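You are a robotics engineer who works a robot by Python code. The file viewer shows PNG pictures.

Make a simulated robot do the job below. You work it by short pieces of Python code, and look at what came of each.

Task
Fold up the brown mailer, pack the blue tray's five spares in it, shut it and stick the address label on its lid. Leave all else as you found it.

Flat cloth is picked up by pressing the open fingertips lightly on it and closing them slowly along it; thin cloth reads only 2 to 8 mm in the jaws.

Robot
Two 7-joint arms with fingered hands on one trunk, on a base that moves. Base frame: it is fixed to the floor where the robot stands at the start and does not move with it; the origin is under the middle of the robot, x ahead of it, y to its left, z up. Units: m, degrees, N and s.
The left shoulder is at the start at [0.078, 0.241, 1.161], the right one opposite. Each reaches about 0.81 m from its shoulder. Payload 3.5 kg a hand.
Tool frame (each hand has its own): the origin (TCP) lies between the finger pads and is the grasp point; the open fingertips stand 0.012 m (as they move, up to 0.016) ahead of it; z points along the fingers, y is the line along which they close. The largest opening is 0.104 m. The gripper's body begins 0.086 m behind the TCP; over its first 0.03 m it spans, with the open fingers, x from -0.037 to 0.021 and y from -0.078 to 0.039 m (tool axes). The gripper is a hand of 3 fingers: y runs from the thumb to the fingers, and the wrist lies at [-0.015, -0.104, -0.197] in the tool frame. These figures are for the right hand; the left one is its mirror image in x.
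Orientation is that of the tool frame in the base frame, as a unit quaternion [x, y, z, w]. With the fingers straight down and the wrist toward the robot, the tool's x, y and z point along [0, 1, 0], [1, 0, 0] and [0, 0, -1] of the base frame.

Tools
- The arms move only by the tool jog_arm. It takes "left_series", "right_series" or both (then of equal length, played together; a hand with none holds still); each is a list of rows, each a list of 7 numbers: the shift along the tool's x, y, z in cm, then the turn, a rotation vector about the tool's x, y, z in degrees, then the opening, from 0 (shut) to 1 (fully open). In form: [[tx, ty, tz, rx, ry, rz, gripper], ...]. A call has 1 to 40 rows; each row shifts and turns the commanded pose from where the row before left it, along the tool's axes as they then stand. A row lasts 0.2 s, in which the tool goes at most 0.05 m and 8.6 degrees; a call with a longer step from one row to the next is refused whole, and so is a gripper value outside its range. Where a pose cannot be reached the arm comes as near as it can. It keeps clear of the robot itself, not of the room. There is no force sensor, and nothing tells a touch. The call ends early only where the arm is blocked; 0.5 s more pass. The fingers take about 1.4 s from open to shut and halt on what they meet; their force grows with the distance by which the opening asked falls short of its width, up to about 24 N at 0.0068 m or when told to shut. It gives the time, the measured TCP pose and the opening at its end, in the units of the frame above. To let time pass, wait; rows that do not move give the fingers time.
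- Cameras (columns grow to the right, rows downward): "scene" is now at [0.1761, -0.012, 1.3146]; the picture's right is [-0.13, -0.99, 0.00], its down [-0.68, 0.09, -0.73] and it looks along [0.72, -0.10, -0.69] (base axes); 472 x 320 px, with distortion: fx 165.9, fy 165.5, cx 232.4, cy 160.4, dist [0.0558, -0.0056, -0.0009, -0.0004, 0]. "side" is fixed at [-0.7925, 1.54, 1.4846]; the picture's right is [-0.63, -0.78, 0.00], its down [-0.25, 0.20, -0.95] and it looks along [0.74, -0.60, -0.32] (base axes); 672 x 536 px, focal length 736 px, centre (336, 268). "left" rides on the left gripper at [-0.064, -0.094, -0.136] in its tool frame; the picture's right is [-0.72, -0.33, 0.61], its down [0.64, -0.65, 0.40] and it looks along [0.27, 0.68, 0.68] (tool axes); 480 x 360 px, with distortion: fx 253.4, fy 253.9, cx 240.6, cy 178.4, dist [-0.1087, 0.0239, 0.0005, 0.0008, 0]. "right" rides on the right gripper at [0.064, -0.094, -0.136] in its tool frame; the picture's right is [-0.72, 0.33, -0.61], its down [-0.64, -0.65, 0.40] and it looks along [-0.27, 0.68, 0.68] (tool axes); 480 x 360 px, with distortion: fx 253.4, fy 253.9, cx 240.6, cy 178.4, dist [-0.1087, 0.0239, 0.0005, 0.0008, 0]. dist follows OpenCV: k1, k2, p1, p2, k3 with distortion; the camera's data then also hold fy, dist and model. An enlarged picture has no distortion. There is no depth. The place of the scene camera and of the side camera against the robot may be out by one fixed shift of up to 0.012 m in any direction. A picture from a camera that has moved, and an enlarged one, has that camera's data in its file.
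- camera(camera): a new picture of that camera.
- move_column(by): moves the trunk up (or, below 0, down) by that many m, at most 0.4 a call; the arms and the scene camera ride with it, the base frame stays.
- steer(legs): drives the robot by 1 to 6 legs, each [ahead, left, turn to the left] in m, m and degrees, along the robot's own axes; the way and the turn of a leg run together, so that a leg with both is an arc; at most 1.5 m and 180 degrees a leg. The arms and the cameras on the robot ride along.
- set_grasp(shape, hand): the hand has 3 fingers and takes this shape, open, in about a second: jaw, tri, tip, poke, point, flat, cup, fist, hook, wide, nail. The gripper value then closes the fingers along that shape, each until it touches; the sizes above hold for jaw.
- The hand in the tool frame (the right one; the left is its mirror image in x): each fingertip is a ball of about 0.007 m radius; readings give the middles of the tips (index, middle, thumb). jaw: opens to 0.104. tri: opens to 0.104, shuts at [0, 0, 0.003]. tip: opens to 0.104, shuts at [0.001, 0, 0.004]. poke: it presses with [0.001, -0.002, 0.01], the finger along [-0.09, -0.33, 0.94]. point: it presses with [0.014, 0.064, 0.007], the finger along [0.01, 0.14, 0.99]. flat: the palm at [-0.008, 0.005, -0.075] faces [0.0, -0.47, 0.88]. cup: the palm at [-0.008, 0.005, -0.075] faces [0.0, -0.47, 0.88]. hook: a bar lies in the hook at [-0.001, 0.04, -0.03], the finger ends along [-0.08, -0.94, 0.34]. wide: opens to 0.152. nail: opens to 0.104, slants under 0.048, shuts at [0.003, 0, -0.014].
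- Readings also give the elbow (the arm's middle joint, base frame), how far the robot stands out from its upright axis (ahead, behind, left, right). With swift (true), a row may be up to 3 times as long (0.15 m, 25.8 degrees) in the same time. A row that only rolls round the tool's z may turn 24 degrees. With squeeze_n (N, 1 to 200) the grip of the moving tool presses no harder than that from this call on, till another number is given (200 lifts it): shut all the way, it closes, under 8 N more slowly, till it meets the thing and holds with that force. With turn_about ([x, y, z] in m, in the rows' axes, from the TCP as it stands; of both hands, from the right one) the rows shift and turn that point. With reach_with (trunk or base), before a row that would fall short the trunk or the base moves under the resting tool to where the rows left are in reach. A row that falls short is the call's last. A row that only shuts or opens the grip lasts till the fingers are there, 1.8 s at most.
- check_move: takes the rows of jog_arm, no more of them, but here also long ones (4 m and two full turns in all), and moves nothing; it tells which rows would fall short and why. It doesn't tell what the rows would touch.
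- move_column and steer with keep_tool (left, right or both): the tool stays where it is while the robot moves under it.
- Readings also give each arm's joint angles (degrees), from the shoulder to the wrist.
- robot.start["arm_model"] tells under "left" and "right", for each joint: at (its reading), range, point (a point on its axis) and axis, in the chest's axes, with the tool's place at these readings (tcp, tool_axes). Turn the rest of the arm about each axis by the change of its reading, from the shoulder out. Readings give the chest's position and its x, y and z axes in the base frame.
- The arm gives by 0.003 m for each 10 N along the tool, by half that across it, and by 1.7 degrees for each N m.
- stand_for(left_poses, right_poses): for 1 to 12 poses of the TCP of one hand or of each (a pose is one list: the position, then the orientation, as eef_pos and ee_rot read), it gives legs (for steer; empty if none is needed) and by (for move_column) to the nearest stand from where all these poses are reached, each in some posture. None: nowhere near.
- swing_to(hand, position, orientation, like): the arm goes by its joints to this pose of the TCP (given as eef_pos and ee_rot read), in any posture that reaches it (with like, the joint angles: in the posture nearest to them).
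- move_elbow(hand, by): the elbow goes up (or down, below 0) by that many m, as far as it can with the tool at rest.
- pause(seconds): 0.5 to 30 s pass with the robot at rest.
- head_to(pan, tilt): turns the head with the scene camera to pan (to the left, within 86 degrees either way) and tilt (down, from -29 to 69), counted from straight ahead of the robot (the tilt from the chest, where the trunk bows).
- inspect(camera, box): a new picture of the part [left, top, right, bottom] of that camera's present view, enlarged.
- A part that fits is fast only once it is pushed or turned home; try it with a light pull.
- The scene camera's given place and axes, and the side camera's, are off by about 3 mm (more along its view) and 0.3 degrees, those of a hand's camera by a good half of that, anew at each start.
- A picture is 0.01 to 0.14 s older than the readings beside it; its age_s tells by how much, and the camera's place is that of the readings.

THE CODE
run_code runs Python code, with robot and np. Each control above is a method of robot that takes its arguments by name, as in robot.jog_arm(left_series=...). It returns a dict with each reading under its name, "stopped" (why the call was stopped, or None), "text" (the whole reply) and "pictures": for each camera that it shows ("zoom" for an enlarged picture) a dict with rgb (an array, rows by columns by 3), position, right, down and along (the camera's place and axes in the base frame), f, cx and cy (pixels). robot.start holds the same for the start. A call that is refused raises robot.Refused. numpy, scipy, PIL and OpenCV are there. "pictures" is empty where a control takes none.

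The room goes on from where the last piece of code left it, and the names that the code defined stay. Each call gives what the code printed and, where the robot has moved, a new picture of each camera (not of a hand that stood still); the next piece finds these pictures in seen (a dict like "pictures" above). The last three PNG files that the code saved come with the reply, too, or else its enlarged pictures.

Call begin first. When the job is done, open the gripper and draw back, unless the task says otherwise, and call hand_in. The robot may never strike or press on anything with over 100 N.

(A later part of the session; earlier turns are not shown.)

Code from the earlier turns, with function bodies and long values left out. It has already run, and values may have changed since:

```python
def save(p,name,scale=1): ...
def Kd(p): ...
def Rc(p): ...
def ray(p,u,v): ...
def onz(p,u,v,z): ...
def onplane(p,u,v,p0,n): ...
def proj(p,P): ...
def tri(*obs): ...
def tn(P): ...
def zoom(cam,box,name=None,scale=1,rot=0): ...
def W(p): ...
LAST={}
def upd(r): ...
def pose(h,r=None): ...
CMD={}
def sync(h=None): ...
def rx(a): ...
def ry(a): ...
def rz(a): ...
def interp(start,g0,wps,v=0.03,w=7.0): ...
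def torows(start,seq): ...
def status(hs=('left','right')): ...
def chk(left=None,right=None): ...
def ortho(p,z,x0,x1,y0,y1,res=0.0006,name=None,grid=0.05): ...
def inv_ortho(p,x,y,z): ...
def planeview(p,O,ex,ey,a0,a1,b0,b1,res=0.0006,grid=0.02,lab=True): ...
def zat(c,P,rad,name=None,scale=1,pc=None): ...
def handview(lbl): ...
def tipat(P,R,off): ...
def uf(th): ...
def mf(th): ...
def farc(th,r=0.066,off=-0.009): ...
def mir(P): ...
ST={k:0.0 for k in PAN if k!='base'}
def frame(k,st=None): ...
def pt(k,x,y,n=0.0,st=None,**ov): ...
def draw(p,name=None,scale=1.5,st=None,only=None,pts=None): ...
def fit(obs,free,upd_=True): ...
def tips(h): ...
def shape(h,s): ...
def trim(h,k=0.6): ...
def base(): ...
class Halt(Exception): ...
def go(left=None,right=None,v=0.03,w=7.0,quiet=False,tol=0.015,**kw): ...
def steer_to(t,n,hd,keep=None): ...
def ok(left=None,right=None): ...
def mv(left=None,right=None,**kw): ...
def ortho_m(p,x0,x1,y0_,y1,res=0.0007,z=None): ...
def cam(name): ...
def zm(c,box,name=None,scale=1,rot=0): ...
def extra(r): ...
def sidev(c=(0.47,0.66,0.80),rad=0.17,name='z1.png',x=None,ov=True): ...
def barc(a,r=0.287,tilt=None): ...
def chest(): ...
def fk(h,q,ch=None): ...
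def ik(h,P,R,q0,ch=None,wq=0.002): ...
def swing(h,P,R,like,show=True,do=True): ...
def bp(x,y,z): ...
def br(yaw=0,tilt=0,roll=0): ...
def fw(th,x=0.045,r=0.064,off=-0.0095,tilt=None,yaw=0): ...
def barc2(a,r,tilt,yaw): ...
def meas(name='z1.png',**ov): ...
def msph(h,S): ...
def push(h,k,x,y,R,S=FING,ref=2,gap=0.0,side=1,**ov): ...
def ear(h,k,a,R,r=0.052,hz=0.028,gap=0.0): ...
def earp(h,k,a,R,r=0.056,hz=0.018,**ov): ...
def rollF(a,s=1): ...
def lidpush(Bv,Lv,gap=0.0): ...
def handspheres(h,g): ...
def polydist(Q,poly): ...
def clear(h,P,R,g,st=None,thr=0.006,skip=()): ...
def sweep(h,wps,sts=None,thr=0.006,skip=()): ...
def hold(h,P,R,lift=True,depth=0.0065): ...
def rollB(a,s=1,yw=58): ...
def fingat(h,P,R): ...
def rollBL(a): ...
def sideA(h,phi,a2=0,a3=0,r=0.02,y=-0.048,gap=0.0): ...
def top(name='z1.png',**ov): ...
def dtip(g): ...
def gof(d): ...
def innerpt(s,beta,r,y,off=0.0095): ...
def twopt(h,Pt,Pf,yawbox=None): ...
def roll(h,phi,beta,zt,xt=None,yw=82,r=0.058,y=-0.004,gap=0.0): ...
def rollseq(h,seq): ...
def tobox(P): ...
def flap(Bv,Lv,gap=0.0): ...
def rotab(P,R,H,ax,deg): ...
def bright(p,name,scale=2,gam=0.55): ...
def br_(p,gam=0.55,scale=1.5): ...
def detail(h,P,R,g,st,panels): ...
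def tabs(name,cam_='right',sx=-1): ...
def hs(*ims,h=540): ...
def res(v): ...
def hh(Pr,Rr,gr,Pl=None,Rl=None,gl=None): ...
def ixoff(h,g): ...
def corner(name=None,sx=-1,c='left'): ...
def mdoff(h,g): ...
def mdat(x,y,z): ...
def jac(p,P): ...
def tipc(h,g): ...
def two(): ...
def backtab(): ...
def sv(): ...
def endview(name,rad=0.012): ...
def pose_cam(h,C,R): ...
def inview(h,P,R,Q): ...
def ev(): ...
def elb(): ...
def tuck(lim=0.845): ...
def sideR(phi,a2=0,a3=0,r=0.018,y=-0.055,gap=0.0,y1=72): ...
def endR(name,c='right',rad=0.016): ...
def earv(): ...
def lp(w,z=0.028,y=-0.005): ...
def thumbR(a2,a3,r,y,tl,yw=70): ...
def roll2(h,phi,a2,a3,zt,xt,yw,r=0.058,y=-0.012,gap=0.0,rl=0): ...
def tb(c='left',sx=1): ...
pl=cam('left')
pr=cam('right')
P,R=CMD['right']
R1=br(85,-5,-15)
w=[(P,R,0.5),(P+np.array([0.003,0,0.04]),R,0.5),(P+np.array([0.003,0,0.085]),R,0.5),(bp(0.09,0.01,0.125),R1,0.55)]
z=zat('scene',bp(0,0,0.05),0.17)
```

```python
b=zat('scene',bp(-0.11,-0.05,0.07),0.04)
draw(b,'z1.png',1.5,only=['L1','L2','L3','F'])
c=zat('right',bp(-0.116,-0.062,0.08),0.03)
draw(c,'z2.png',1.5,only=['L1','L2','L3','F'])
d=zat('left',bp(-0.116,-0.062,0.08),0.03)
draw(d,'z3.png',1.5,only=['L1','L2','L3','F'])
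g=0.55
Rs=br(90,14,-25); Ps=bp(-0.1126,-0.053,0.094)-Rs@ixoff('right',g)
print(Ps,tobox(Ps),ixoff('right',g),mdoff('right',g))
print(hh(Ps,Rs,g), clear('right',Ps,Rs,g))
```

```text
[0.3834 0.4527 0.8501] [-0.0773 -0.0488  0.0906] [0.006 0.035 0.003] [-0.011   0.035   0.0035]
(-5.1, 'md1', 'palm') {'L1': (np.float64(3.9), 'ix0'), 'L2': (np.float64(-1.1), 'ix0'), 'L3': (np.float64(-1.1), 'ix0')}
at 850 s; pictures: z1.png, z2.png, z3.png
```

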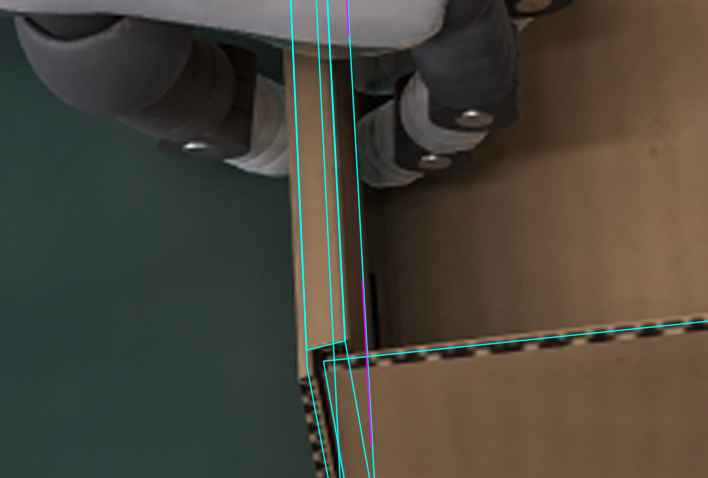

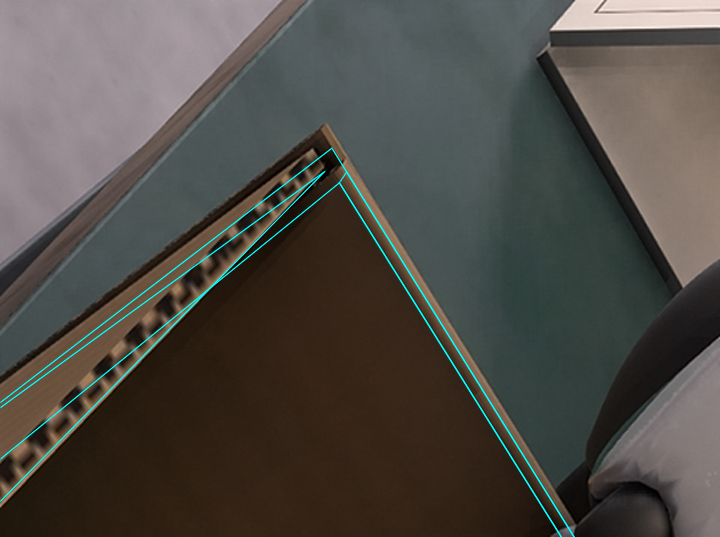

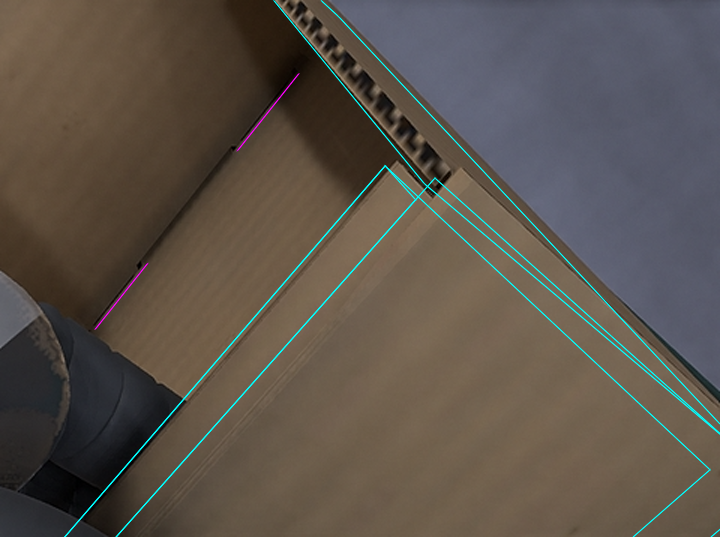

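```python
ST['x']-=0.0018
print(tobox(pose('left')[0]))
res=[]
for yaw in (80,90,100):
  for tilt in (8,14,20):
    for rl in (-20,-25,-32,-38):
      for y in (-0.053,-0.058):
        Rs=br(yaw,tilt,rl); Ps=bp(-0.1126,y,0.094)-Rs@ixoff('right',g)
        Pd=Ps+np.array([0,0,-0.006])
        c=clear('right',Pd,Rs,g,skip=('L1','L2','L3'))
        res.append((hh(Pd,Rs,g),yaw,tilt,rl,y,{k:(float(v[0]),v[1]) for k,v in c.items()}))
for r in res:
    if r[0][0]>-3: print(r)
```

```text
[-0.1194 -0.0047  0.0248]
((-0.5, 'md1', 'palm'), 80, 8, -20, -0.058, {'F': (-1.2, 'th0'), 'FL': (0.9, 'ix0')})
((1.3, 'md1', 'palm'), 80, 8, -25, -0.058, {'F': (-1.8, 'th0'), 'FL': (0.9, 'ix0')})
((-1.7, 'md1', 'palm'), 80, 8, -32, -0.053, {'F': (1.4, 'th0'), 'FL': (1.1, 'ix0')})
((2.8, 'md1', 'palm'), 80, 8, -32, -0.058, {'F': (-2.6, 'th0'), 'FL': (0.9, 'ix0')})
((-0.2, 'md1', 'palm'), 80, 8, -38, -0.053, {'F': (0.5, 'th0'), 'FL': (1.1, 'ix0')})
((4.3, 'md1', 'palm'), 80, 8, -38, -0.058, {'F': (-3.2, 'th0'), 'FL': (0.9, 'ix0')})
((-0.4, 'md1', 'palm'), 80, 14, -20, -0.058, {'F': (-4.6, 'th0'), 'FL': (0.7, 'ix0')})
((1.2, 'md1', 'palm'), 80, 14, -25, -0.058, {'F': (-5.5, 'th0'), 'FL': (0.7, 'ix0')})
((-1.7, 'md1', 'palm'), 80, 14, -32, -0.053, {'F': (-3.6, 'th0'), 'FL': (0.9, 'ix0')})
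((2.8, 'md1', 'palm'), 80, 14, -32, -0.058, {'F': (-6.5, 'th0'), 'FL': (0.7, 'ix0')})
((-0.2, 'md1', 'palm'), 80, 14, -38, -0.053, {'F': (-5.2, 'th0'), 'FL': (0.9, 'ix0')})
((4.4, 'md1', 'palm'), 80, 14, -38, -0.058, {'F': (-6.7, 'th0'), 'FL': (0.7, 'ix0')})
((0.2, 'md1', 'palm'), 80, 20, -20, -0.058, {'F': (-8.4, 'th1'), 'FL': (0.5, 'ix0')})
((-2.9, 'md1', 'palm'), 80, 20, -25, -0.053, {'F': (-6.5, 'th1'), 'FL': (0.8, 'ix0')})
((1.5, 'md1', 'palm'), 80, 20, -25, -0.058, {'F': (-8.2, 'th1'), 'FL': (0.5, 'ix0')})
((-1.4, 'md1', 'palm'), 80, 20, -32, -0.053, {'F': (-9.2, 'th1'), 'FL': (0.8, 'ix0')})
((3.1, 'md1', 'palm'), 80, 20, -32, -0.058, {'F': (-9.4, 'th0'), 'FL': (0.5, 'ix0')})
((0.1, 'md1', 'palm'), 80, 20, -38, -0.053, {'F': (-9.0, 'th1'), 'FL': (0.8, 'ix0')})
((4.8, 'md1', 'palm'), 80, 20, -38, -0.058, {'F': (-8.9, 'th0'), 'FL': (0.5, 'ix0')})
((1.2, 'md1', 'palm'), 90, 8, -20, -0.058, {'FL': (0.9, 'ix0')})
((-1.8, 'md1', 'palm'), 90, 8, -25, -0.053, {'FL': (1.1, 'ix0')})
((2.4, 'md1', 'palm'), 90, 8, -25, -0.058, {'FL': (0.9, 'ix0')})
((-0.5, 'md1', 'palm'), 90, 8, -32, -0.053, {'FL': (1.1, 'ix0')})
((3.9, 'md1', 'palm'), 90, 8, -32, -0.058, {'FL': (0.9, 'ix0')})
((0.9, 'md1', 'palm'), 90, 8, -38, -0.053, {'FL': (1.1, 'ix0')})
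((5.5, 'md1', 'palm'), 90, 8, -38, -0.058, {'F': (5.9, 'th0'), 'FL': (0.9, 'ix0')})
((0.6, 'md1', 'palm'), 90, 14, -20, -0.058, {'FL': (0.7, 'ix0')})
((-2.4, 'md1', 'palm'), 90, 14, -25, -0.053, {'FL': (1.0, 'ix0')})
((1.9, 'md1', 'palm'), 90, 14, -25, -0.058, {'F': (5.2, 'th1'), 'FL': (0.7, 'ix0')})
((-1.0, 'md1', 'palm'), 90, 14, -32, -0.053, {'FL': (1.0, 'ix0')})
((3.5, 'md1', 'palm'), 90, 14, -32, -0.058, {'F': (2.6, 'th1'), 'FL': (0.7, 'ix0')})
((0.5, 'md1', 'palm'), 90, 14, -38, -0.053, {'F': (4.1, 'th1'), 'FL': (1.0, 'ix0')})
((5.1, 'md1', 'palm'), 90, 14, -38, -0.058, {'F': (0.4, 'th1'), 'FL': (0.7, 'ix0')})
((0.4, 'md1', 'palm'), 90, 20, -20, -0.058, {'F': (3.9, 'th1'), 'FL': (0.6, 'ix0')})
((-2.7, 'md1', 'palm'), 90, 20, -25, -0.053, {'F': (5.0, 'th1'), 'FL': (0.8, 'ix0')})
((1.7, 'md1', 'palm'), 90, 20, -25, -0.058, {'F': (1.8, 'th1'), 'FL': (0.6, 'ix0')})
((-1.3, 'md1', 'palm'), 90, 20, -32, -0.053, {'F': (1.3, 'th1'), 'FL': (0.8, 'ix0')})
((3.3, 'md1', 'palm'), 90, 20, -32, -0.058, {'F': (-1.2, 'th1'), 'FL': (0.6, 'ix0')})
((0.3, 'md1', 'palm'), 90, 20, -38, -0.053, {'F': (-1.9, 'th1'), 'FL': (0.8, 'ix0')})
((5.0, 'md1', 'palm'), 90, 20, -38, -0.058, {'F': (-3.6, 'th1'), 'FL': (0.6, 'ix0')})
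((-1.6, 'md1', 'palm'), 100, 8, -20, -0.053, {'FL': (1.1, 'ix0')})
((3.2, 'md1', 'palm'), 100, 8, -20, -0.058, {'FL': (0.9, 'ix0')})
((-0.2, 'md1', 'palm'), 100, 8, -25, -0.053, {'FL': (1.1, 'ix0')})
((4.0, 'md1', 'palm'), 100, 8, -25, -0.058, {'FL': (0.9, 'ix0')})
((0.9, 'md1', 'palm'), 100, 8, -32, -0.053, {'FL': (1.1, 'ix0')})
((5.4, 'md1', 'palm'), 100, 8, -32, -0.058, {'FL': (0.9, 'ix0')})
((2.2, 'md0', 'palm'), 100, 8, -38, -0.053, {'FL': (1.1, 'ix0')})
((6.5, 'md0', 'palm'), 100, 8, -38, -0.058, {'FL': (0.9, 'ix0')})
((-2.9, 'md1', 'palm'), 100, 14, -20, -0.053, {'FL': (1.0, 'ix0')})
((2.0, 'md1', 'palm'), 100, 14, -20, -0.058, {'FL': (0.7, 'ix0')})
((-1.3, 'md1', 'palm'), 100, 14, -25, -0.053, {'FL': (1.0, 'ix0')})
((3.1, 'md1', 'palm'), 100, 14, -25, -0.058, {'FL': (0.7, 'ix0')})
((-0.0, 'md1', 'palm'), 100, 14, -32, -0.053, {'FL': (1.0, 'ix0')})
((4.5, 'md1', 'palm'), 100, 14, -32, -0.058, {'FL': (0.7, 'ix0')})
((1.4, 'md1', 'palm'), 100, 14, -38, -0.053, {'FL': (1.0, 'ix0')})
((6.0, 'md0', 'palm'), 100, 14, -38, -0.058, {'FL': (0.7, 'ix0')})
((1.1, 'md1', 'palm'), 100, 20, -20, -0.058, {'FL': (0.6, 'ix0')})
((-2.0, 'md1', 'palm'), 100, 20, -25, -0.053, {'FL': (0.8, 'ix0')})
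((2.4, 'md1', 'palm'), 100, 20, -25, -0.058, {'FL': (0.6, 'ix0')})
((-0.7, 'md1', 'palm'), 100, 20, -32, -0.053, {'FL': (0.8, 'ix0')})
((3.9, 'md1', 'palm'), 100, 20, -32, -0.058, {'FL': (0.6, 'ix0')})
((0.8, 'md1', 'palm'), 100, 20, -38, -0.053, {'FL': (0.8, 'ix0')})
((5.5, 'md1', 'palm'), 100, 20, -38, -0.058, {'F': (4.9, 'th1'), 'FL': (0.6, 'ix0')})
at 850 s; pictures: none, as the robot has not moved
```

```python
g=0.55
Rs=br(92,14,-25); Ps=bp(-0.1126,-0.058,0.094)-Rs@ixoff('right',g)
w=[(Ps+np.array([0.03,0,0.035]),Rs,g),(Ps+np.array([0.003,0,0.012]),Rs,g),(Ps+np.array([0,0,0.003]),Rs,g,0.004)]
print(sweep('right',w)); print([hh(p,r,g) for p,r,*_ in w]); print(ok(right=w))
go(right=w,v=0.02); trim('right'); status()
b=zat('scene',bp(-0.11,-0.05,0.08),0.04)
draw(b,'z1.png',1.5,only=['L1','L2','L3','F'])
save(two(),'z2.png')
print([tobox(t) for t in tips('right')])
```

```text
sweep right {'L2': (1.8, 'ix0', 20), 'L3': (1.8, 'ix0', 20)}
{'L2': (1.8, 'ix0', 20), 'L3': (1.8, 'ix0', 20)}
[(12.8, 'md0', 'palm'), (-1.8, 'md0', 'palm'), (-0.5, 'md1', 'palm')]
True
right pos [0.3829 0.4478 0.8542] err mm [ 1.6 -1.2  1.1] rot err [ 0.  -0.   0.2] w 0.0558 elbow [0.704 0.162 1.   ] q [15.6, 26.7, -39.3, 105.9, 55.8, -46.4, -63.9]
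left pos [0.3409 0.498  0.7846] err mm [-0.9 -1.9 -0.9] rot err [-0.3 -0.  -0.3] w 0.0082 elbow [0.039 0.343 1.12 ] q [65.4, 18.2, -102.1, 67.2, -72.7, 28.7, 116.6]
right pos [0.3829 0.4478 0.8542] err mm [ 0.6 -0.5  0.4] rot err [ 0.  -0.   0.1] w 0.0558 elbow [0.704 0.162 1.   ] q [15.6, 26.7, -39.3, 105.9, 55.8, -46.4, -63.9]
[array([-0.1109, -0.0584,  0.0972]), array([-0.1117, -0.0433,  0.1037]), array([-0.0418, -0.0515,  0.0837])]
at 853 s; pictures: scene, right, side, z1.png, z2.png
```

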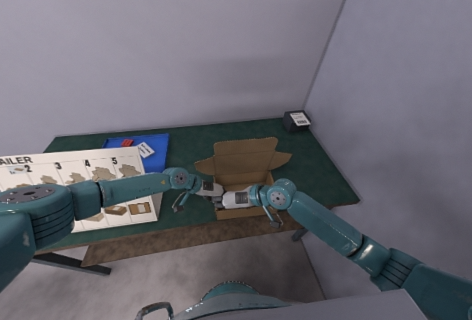

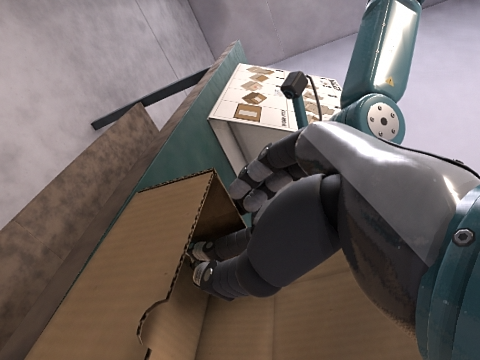

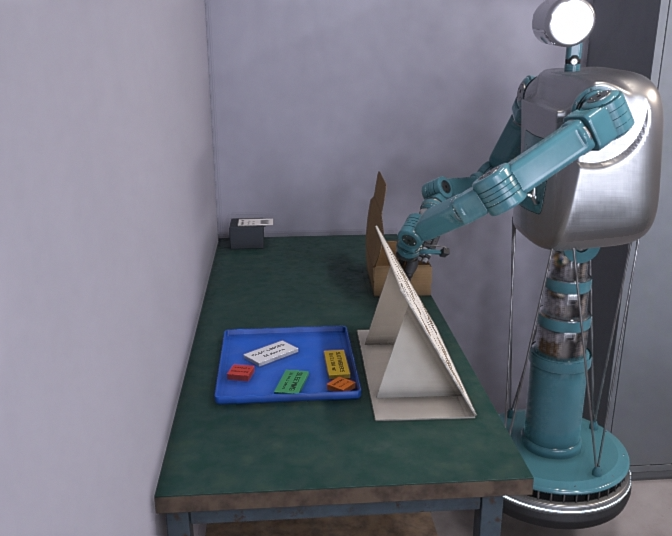

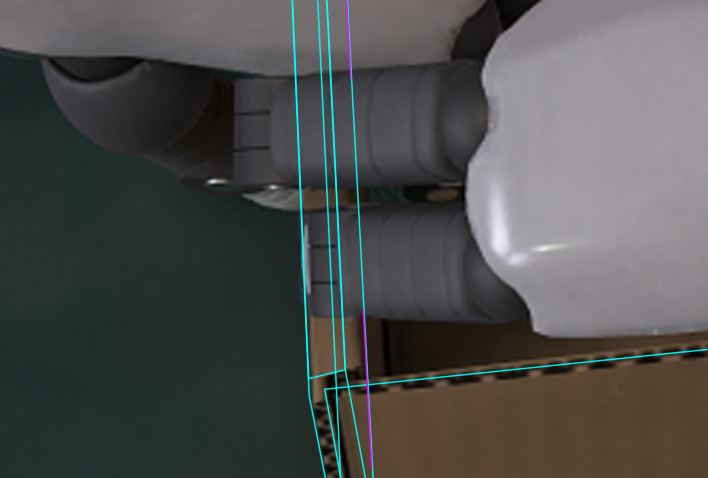

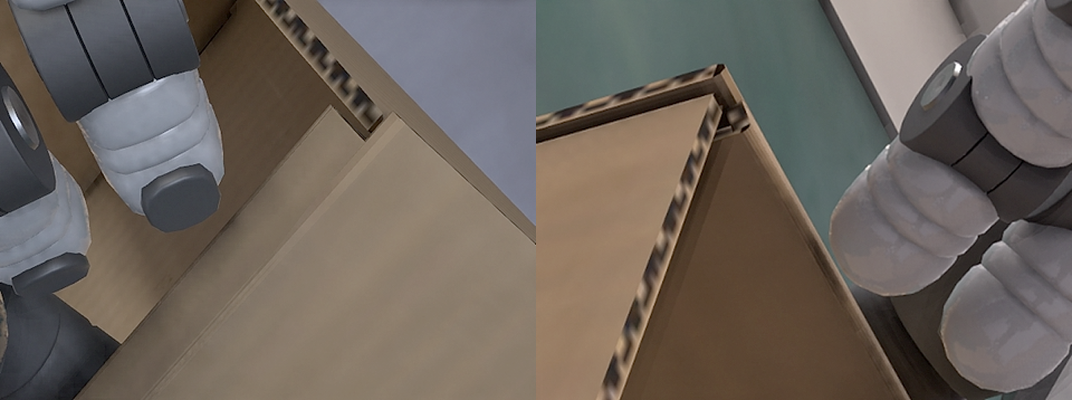

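```python
Pl,Rl=CMD['left']
go(left=[(Pl+np.array([0,0,1e-5]),Rl,0.0)],squeeze_n=4,quiet=True)
upd(robot.pause(seconds=1.0))
P0=CMD['right'][0].copy()-np.array([0,0,0.003]); R0=CMD['right'][1].copy()
ims=[]
for dz in (0.0,0.004,0.008,0.011):
    go(right=[(P0+np.array([0.22*dz,0,-dz]),R0,g)],v=0.001,tol=0.022,quiet=True)
    e=(pose('right')[0]-CMD['right'][0])*1000
    print(dz,np.round(e,1),np.round(tobox(tips('right')[0]),4))
    ims.append(two())
save(np.vstack(ims[:2]),'z1.png');save(np.vstack(ims[2:]),'z2.png')
status()
```

```text
0.0 [-1.6 -0.3 -0.2] [-0.1145 -0.0588  0.0937]
0.004 [-1.2 -0.1  1.6] [-0.1139 -0.0594  0.0929]
0.008 [-1.   0.4  7.1] [-0.1127 -0.0588  0.0948]
0.011 [-2.1  0.3  9.7] [-0.1131 -0.059   0.0947]
left pos [0.3393 0.4973 0.7852] err mm [-2.5 -2.6 -0.3] rot err [-0.2 -0.1 -0.2] w 0.01 elbow [0.039 0.343 1.12 ] q [65.3, 18.1, -102.1, 67.0, -72.7, 28.7, 116.5]
right pos [0.3826 0.4486 0.8495] err mm [-2.1  0.3  9.7] rot err [0.2 1.6 0.2] w 0.0568 elbow [0.71  0.161 1.   ] q [15.2, 27.0, -39.5, 104.1, 58.9, -43.8, -67.0]
at 860 s; pictures: scene, right, side, z1.png, z2.png
```

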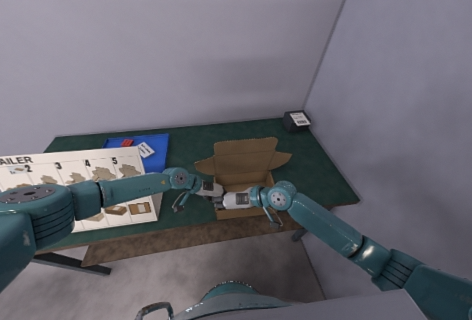

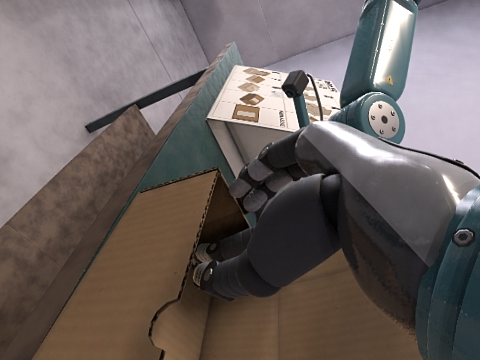

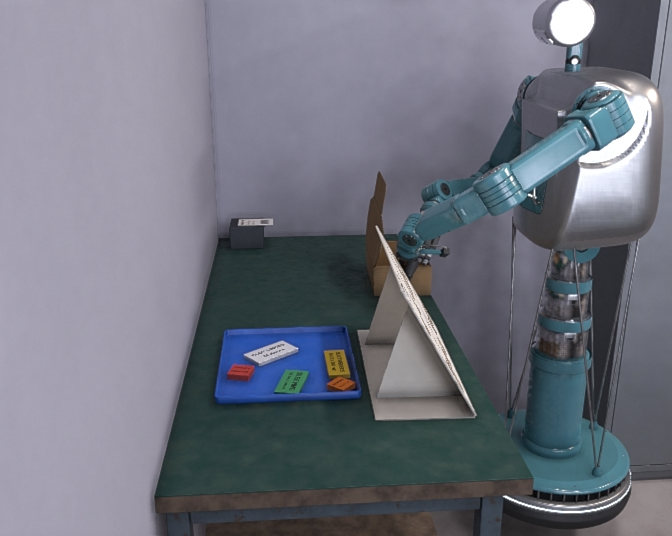

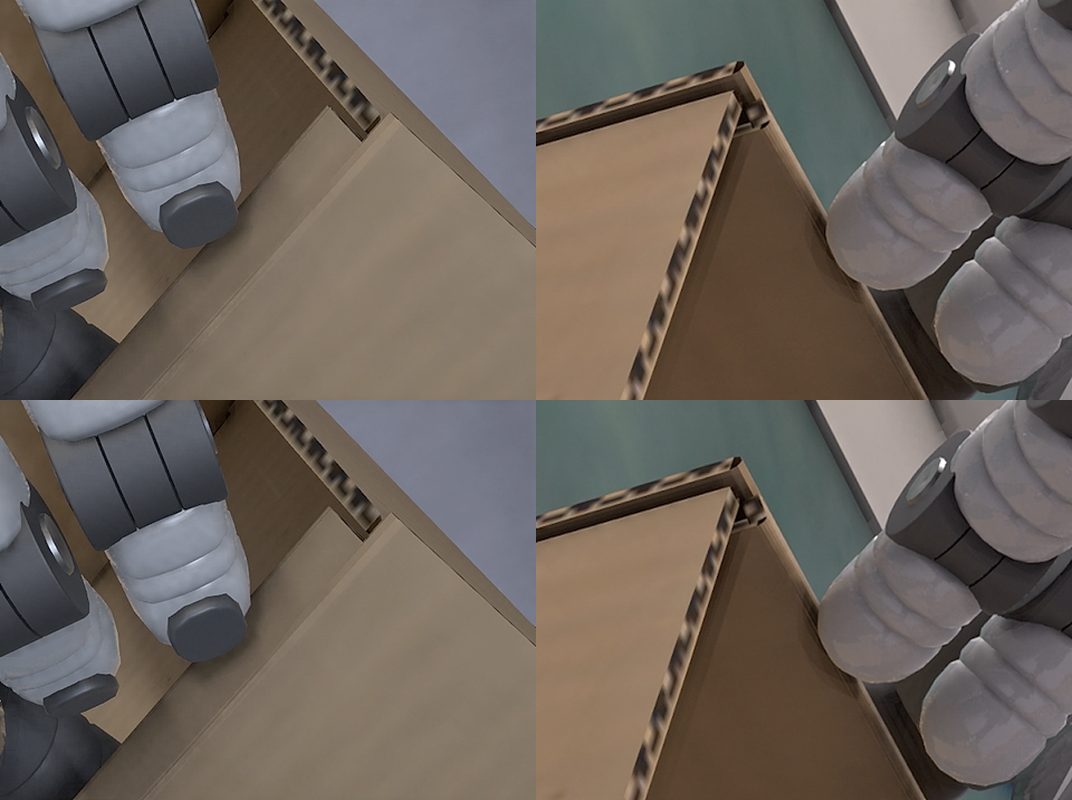

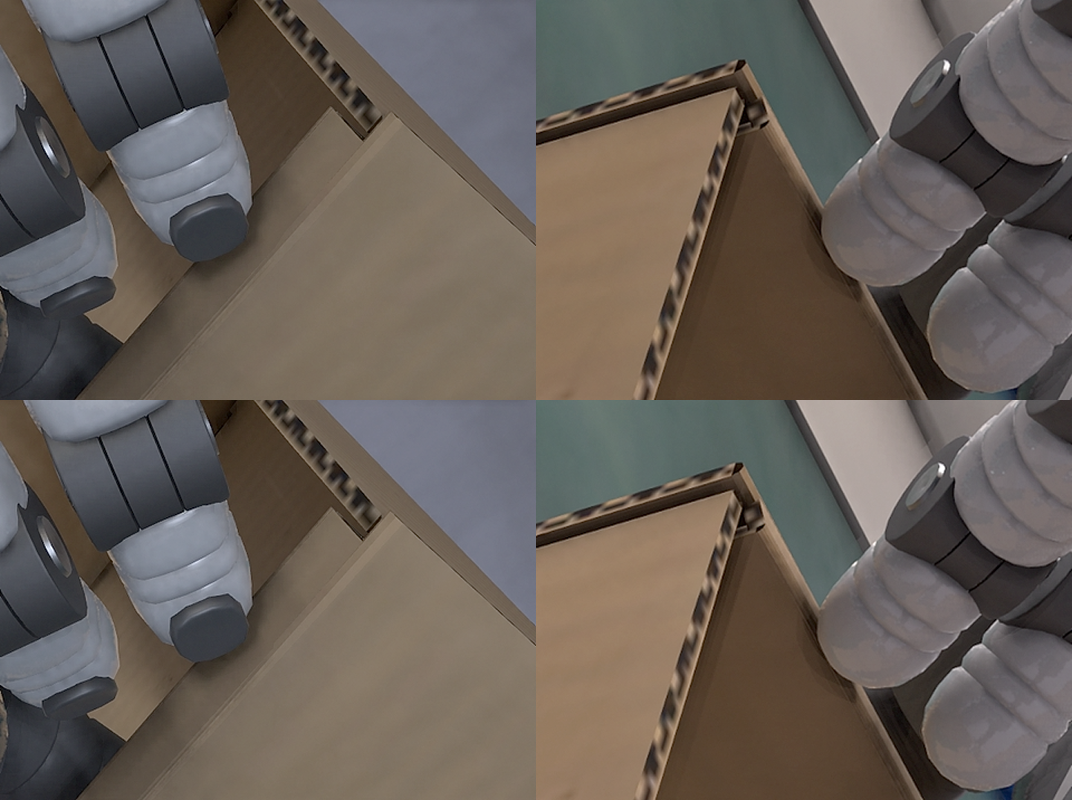

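```python
ims=[ev()]
for dz in (0.014,0.0165):
    go(right=[(P0+np.array([0.22*dz,0,-dz]),R0,g)],v=0.001,tol=0.022,quiet=True)
    e=(pose('right')[0]-CMD['right'][0])*1000
    print(dz,np.round(e,1),np.round(tobox(tips('right')[0]),4))
    ims.append(ev())
save(np.hstack(ims),'z1.png');save(two(),'z2.png')
status()
```

```text
0.014 [-4.7 -0.1 11.5] [-0.1139 -0.0589  0.0924]
0.0165 [-4.4  0.1 13.4] [-0.1143 -0.0585  0.0929]
left pos [0.3393 0.4969 0.7852] err mm [-2.5 -3.  -0.3] rot err [-0.2 -0.1 -0.2] w 0.0099 elbow [0.039 0.343 1.12 ] q [65.3, 18.1, -102.0, 66.9, -72.7, 28.7, 116.5]
right pos [0.3815 0.4484 0.8477] err mm [-4.4  0.1 13.4] rot err [0.4 2.5 0.4] w 0.0568 elbow [0.71  0.162 1.002] q [15.1, 27.2, -39.6, 103.3, 60.9, -42.6, -68.8]
at 862 s; pictures: scene, side, z1.png, z2.png
```

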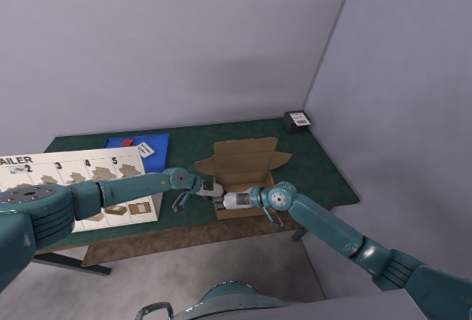

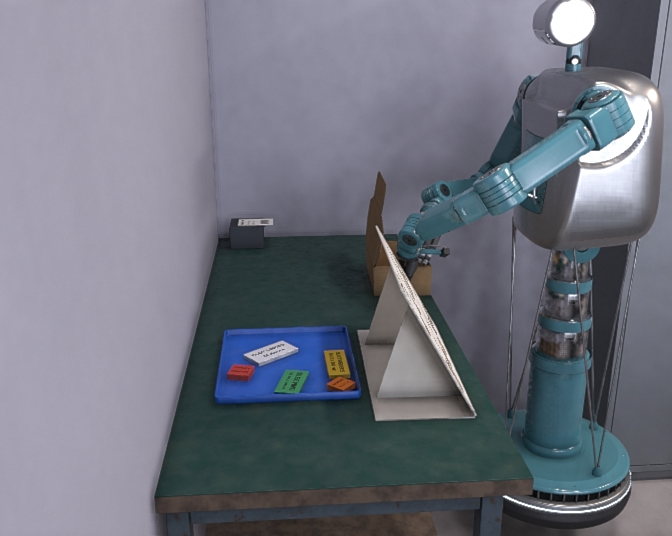

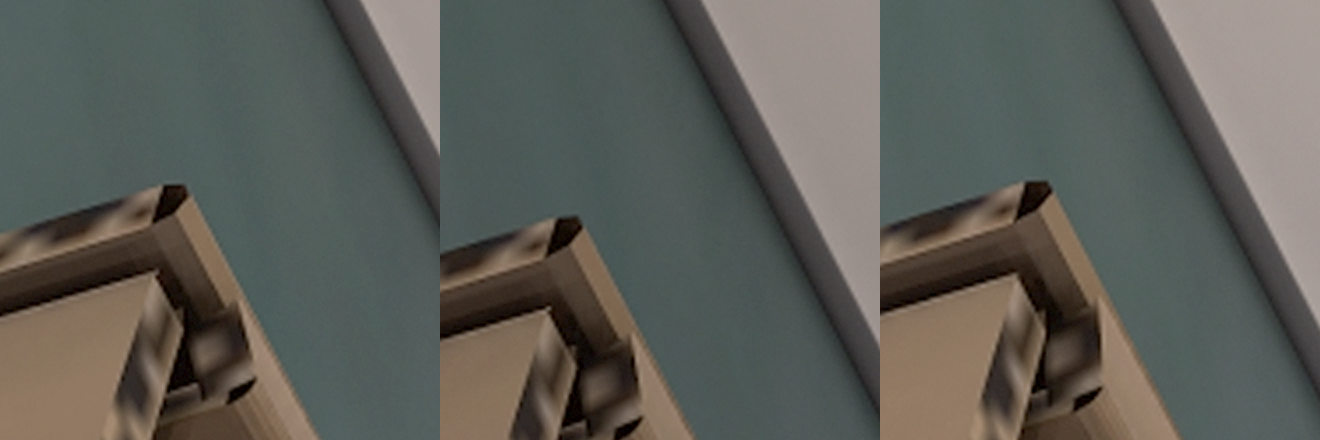

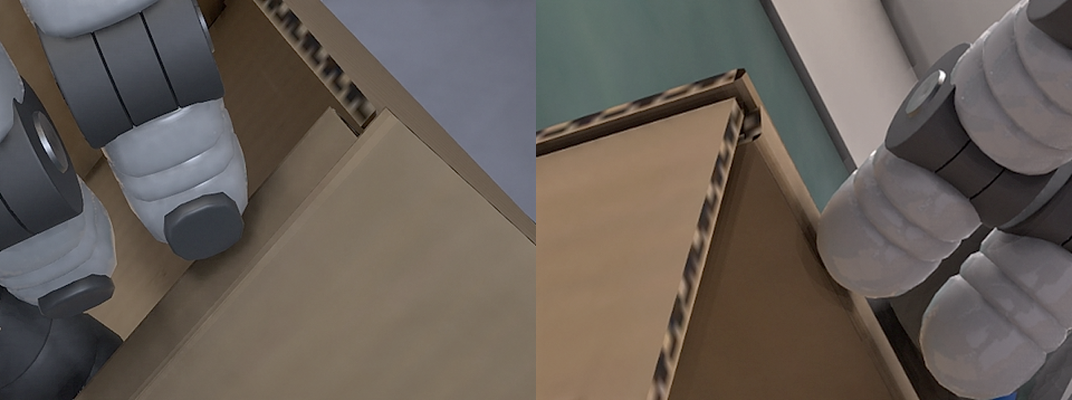

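```python
ims=[ev()]
for dz in (0.0185,):
    go(right=[(P0+np.array([0.22*dz,0,-dz]),R0,g)],v=0.001,tol=0.022,quiet=True)
    e=(pose('right')[0]-CMD['right'][0])*1000
    print(dz,np.round(e,1),np.round(tobox(tips('right')[0]),4))
    ims.append(ev())
upd(robot.pause(seconds=15))
e=(pose('right')[0]-CMD['right'][0])*1000
print(np.round(e,1))
ims.append(ev())
save(np.hstack(ims),'z1.png');save(two(),'z2.png')
status()
```

```text
0.0185 [-4.9  0.4 15.5] [-0.1135 -0.0586  0.0932]
[-2.8  0.5 15.8]
left pos [0.3394 0.4968 0.7854] err mm [-2.4 -3.1 -0.1] rot err [-0.2 -0.1 -0.2] w 0.0071 elbow [0.039 0.343 1.12 ] q [65.3, 18.1, -102.1, 67.0, -72.7, 28.7, 116.5]
right pos [0.3835 0.4487 0.8481] err mm [-2.8  0.5 15.8] rot err [0.7 2.8 0.2] w 0.0567 elbow [0.711 0.163 1.001] q [15.0, 27.2, -39.6, 103.3, 61.3, -42.1, -69.1]
at 878 s; pictures: scene, side, z1.png, z2.png
```

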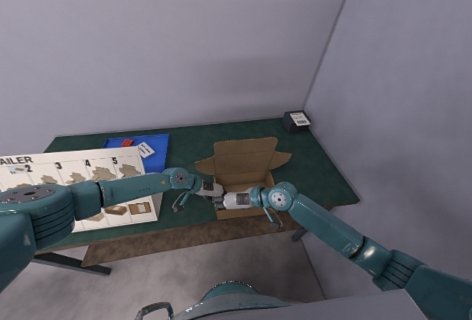

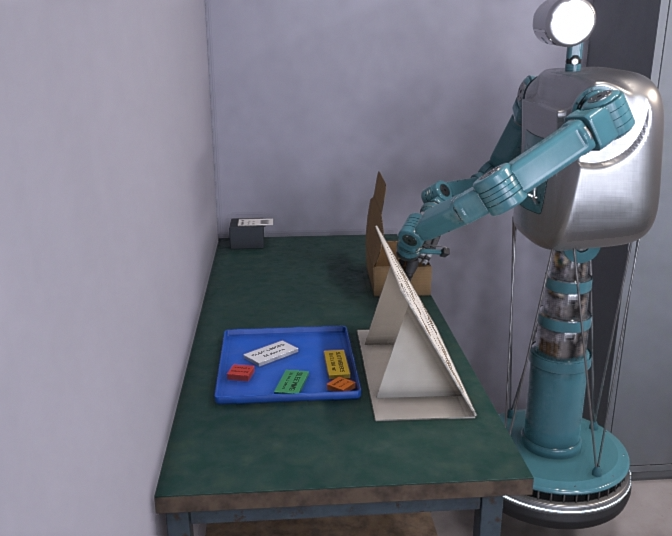

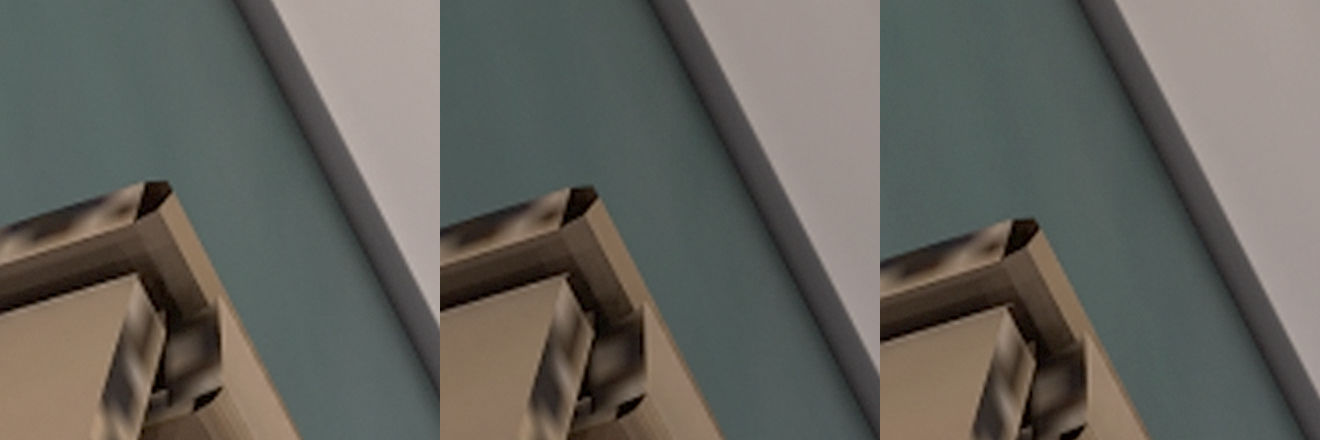

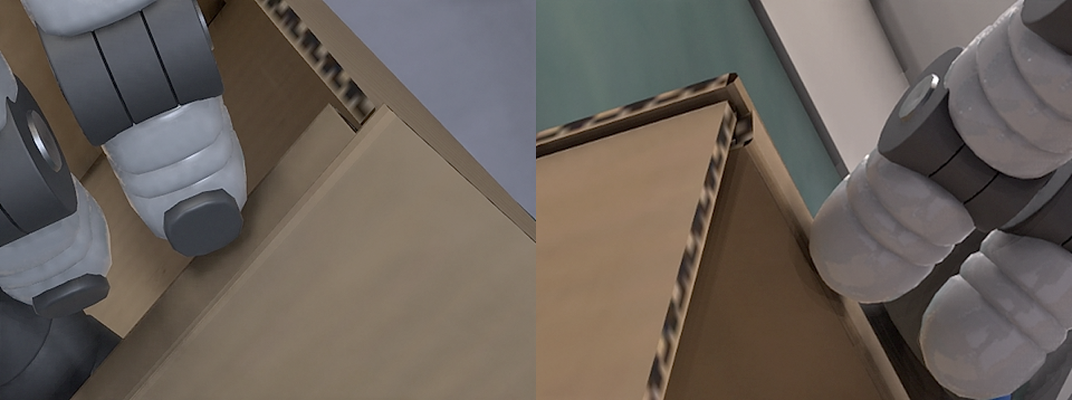

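```python
upd(robot.pause(seconds=20))
ims=[ev()]
Pl,Rl=CMD['left']
go(left=[(Pl,Rl,0.3)],quiet=True,tol=0.022)
upd(robot.pause(seconds=2.0))
ims.append(ev())
print(LAST.keys())
status()
for dz in (0.012,0.006,0.0,-0.004):
    go(right=[(P0+np.array([0.22*max(dz,0),0,-dz]),R0,g)],v=0.001,tol=0.022,quiet=True)
    e=(pose('right')[0]-CMD['right'][0])*1000
    print(dz,np.round(e,1),np.round(tobox(tips('right')[0]),4))
    if dz in (0.006,-0.004): ims.append(ev())
save(np.hstack(ims),'z1.png');save(two(),'z2.png')
```

```text
dict_keys(['stopped', 'text', 'time', 'left_eef_pos', 'left_ee_rot', 'left_width', 'left_shape', 'left_fingertips', 'left_joint angles', 'left_elbow', 'right_eef_pos', 'right_ee_rot', 'right_width', 'right_shape', 'right_fingertips', 'right_joint angles', 'right_elbow', 'trunk travel left (down, up)', 'robot x, y, heading', 'stands out', 'chest position', 'chest axes', 'head pan, tilt', "left joints allow a turn about the tool's z of", "right joints allow a turn about the tool's z of", 'stopped in row 1 (right hand)', 'right hand out of reach, approached as far as the arm can', 'cut short'])
left pos [0.3396 0.4977 0.7847] err mm [-2.2 -2.2 -0.8] rot err [-0.2 -0.1 -0.2] w 0.0303 elbow [0.04  0.341 1.12 ] q [65.2, 17.9, -101.9, 66.5, -72.5, 28.9, 116.1]
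right pos [0.3836 0.4494 0.8481] err mm [-2.7  1.1 15.8] rot err [0.8 2.8 0.1] w 0.0566 elbow [0.711 0.16  1.003] q [15.0, 27.2, -39.5, 103.2, 61.2, -42.1, -69.0]
0.012 [-5.   1.2 10.5] [-0.1135 -0.0568  0.0934]
0.006 [-3.4  0.8  6.3] [-0.1133 -0.0571  0.0946]
0.0 [ 1.  -1.  -1.9] [-0.1064 -0.059   0.0919]
-0.004 [ 1.5 -0.6 -1. ] [-0.1103 -0.0593  0.0969]
at 908 s; pictures: scene, right, left, side, z1.png, z2.png
```

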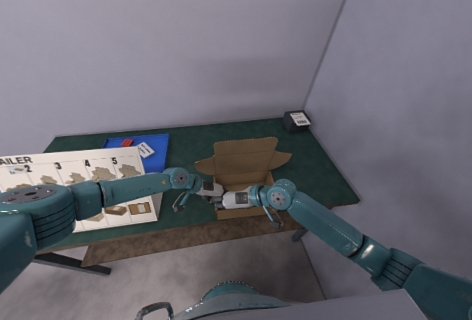

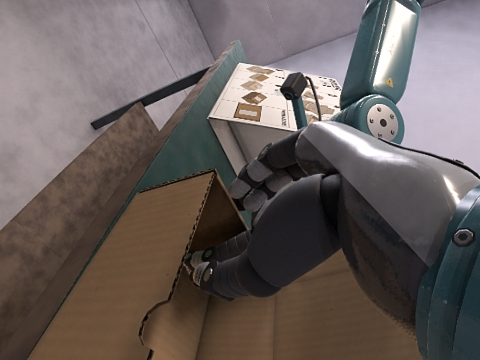

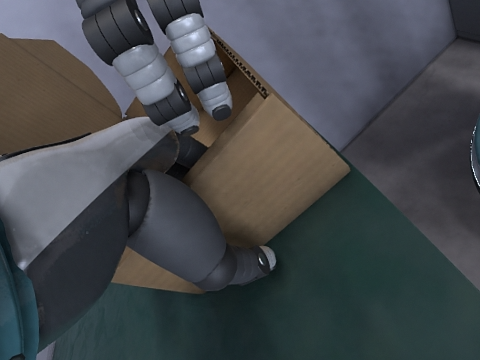

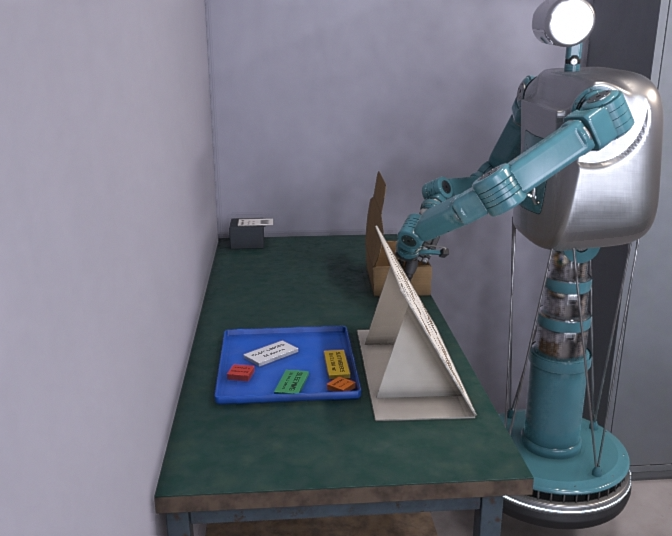

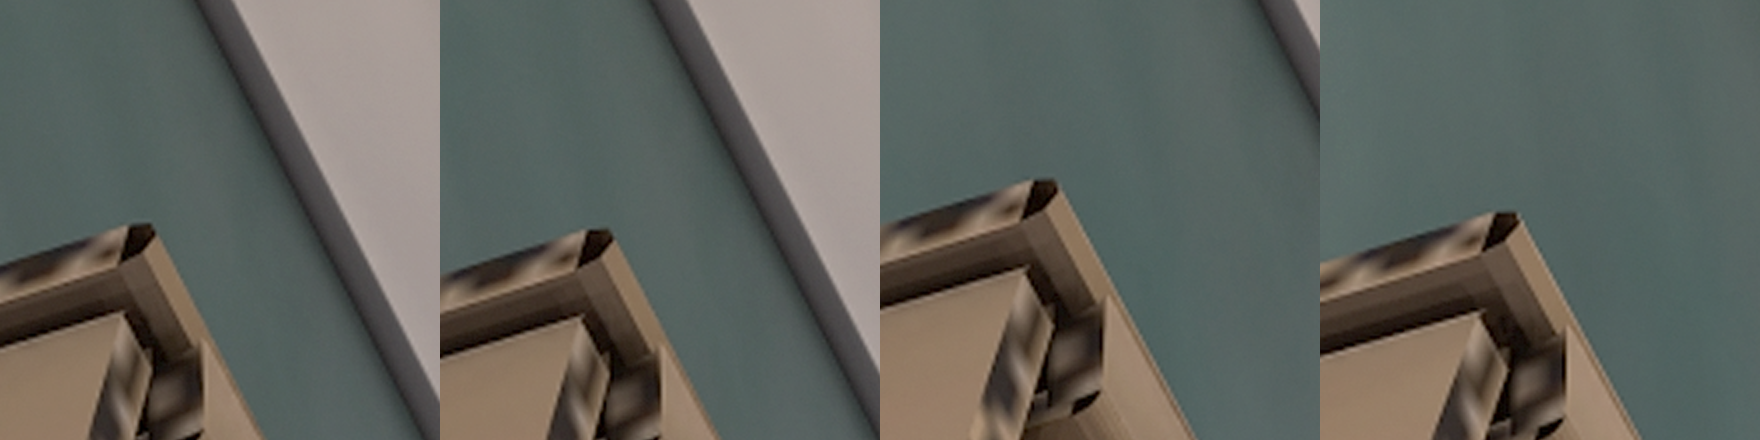

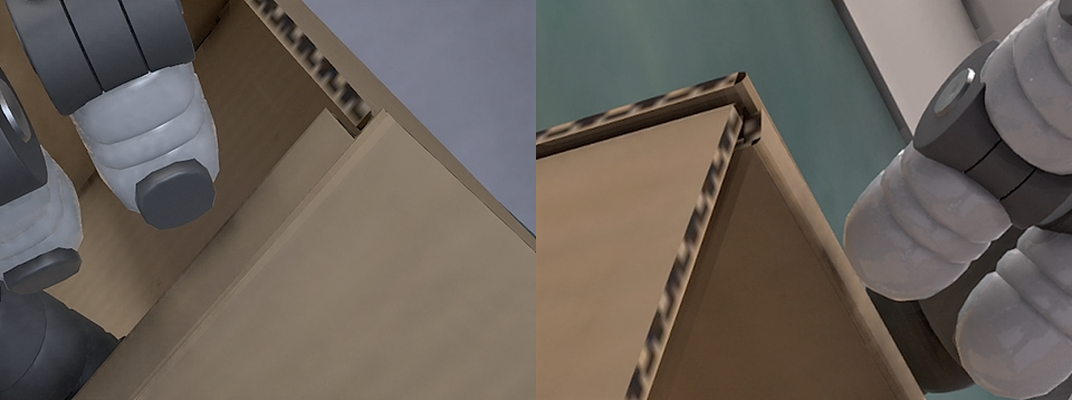

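```python
P,R=CMD['right']
w=[(P+np.array([0.012,-0.002,0.008]),R,g),(P+np.array([0.05,0,0.035]),R,g),(bp(0.09,0.01,0.125),br(85,-5,-15),g)]
print(sweep('right',w),[hh(p,r,g) for p,r,*_ in w])
go(right=w,v=0.02)
tabs('z1.png')
save(tb(),'z2.png')
z=zat('scene',bp(0,0,0.05),0.17)
draw(z,'z3.png',1.5)
```

```text
sweep right {}
{} [(1.4, 'md0', 'palm'), (29.4, 'md0', 'palm'), (117.3, 'md1', 'md2')]
right pos [0.5511 0.5062 0.8829] err mm [ 0.4  0.2 -1.6] rot err [-0.   0.2  0. ] w 0.0563 elbow [0.766 0.216 1.064] q [30.4, 39.8, -34.6, 100.2, 64.2, -68.1, -57.6]
at 911 s; pictures: scene, right, side, z1.png, z2.png, z3.png
```

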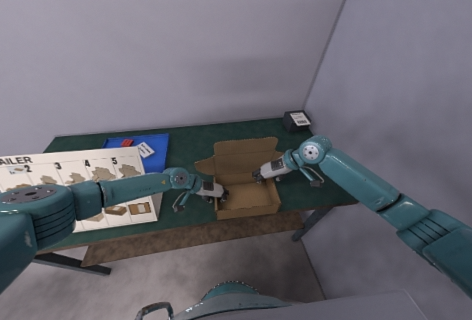

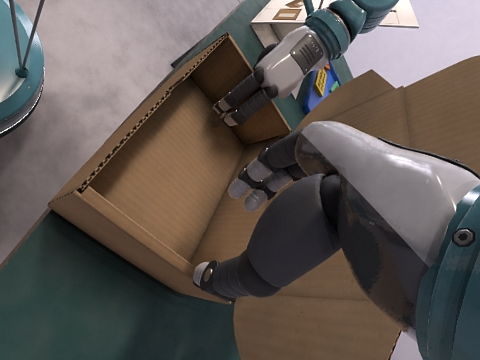

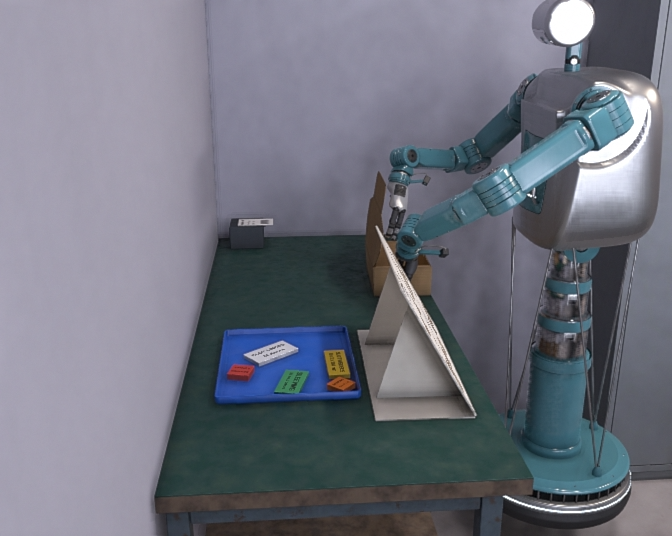

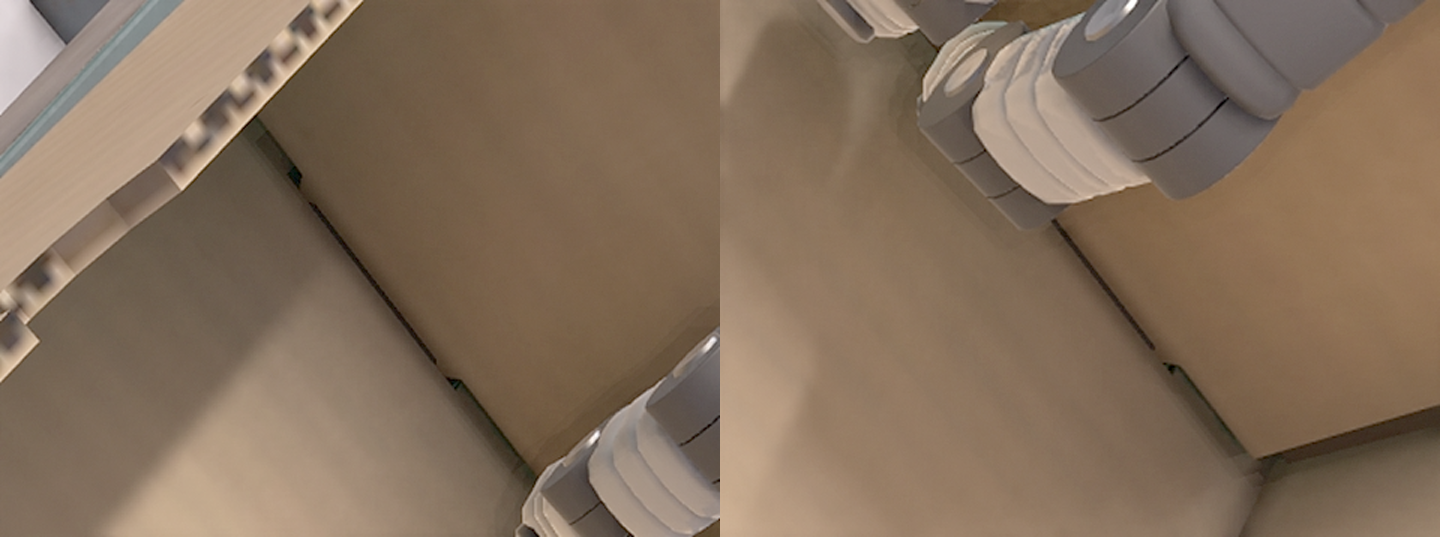

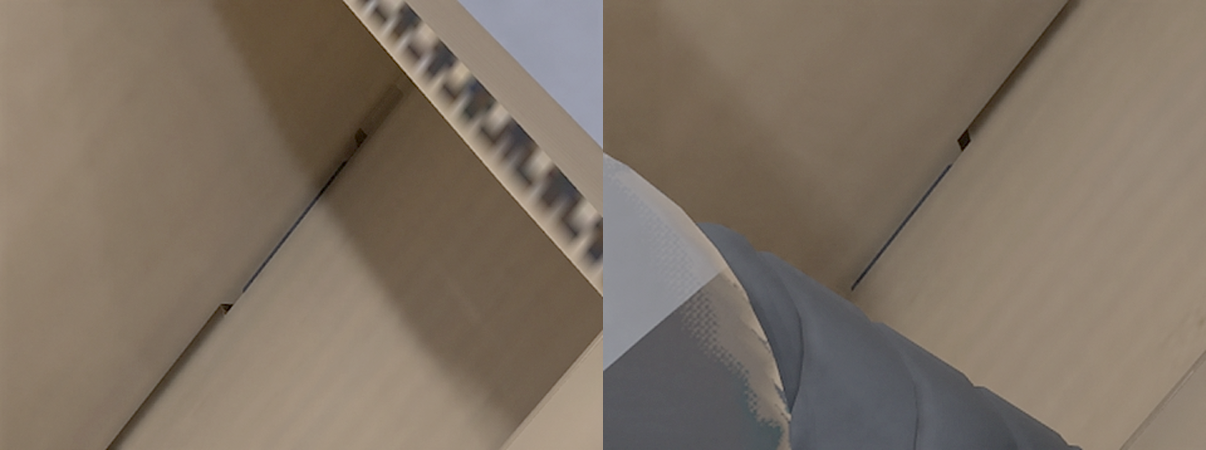

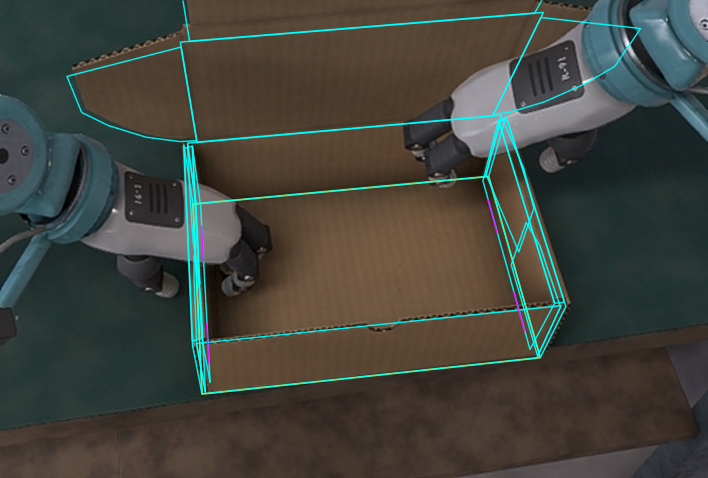

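```python
ST.update(L1=90,L2=90,L3=90,B=88,BR=90); ST['x']+=0.001
P,R=CMD['left']
w=[(P,R,0.45),(P+np.array([0.001,0,0.04]),R,0.45),(P+np.array([-0.0,0,0.09]),R,0.45),(bp(-0.10,-0.0,0.13),br(-88,0,8),0.5)]
print(sweep('left',w),ok(left=w))
go(left=w[:1],quiet=True); go(left=w[1:],v=0.015)
tabs('z1.png')
z=zat('scene',bp(0,0,0.08),0.22)
draw(z,'z3.png',1.5)
```

```text
sweep left {}
{} True
left pos [0.3597 0.4999 0.886 ] err mm [-1.8 -2.4 -3.5] rot err [-0.1 -0.1 -0.1] w 0.0514 elbow [0.03  0.376 1.205] q [84.0, 19.6, -111.2, 85.4, -86.1, 28.1, 147.8]
at 915 s; pictures: scene, left, side, z1.png, z3.png
```

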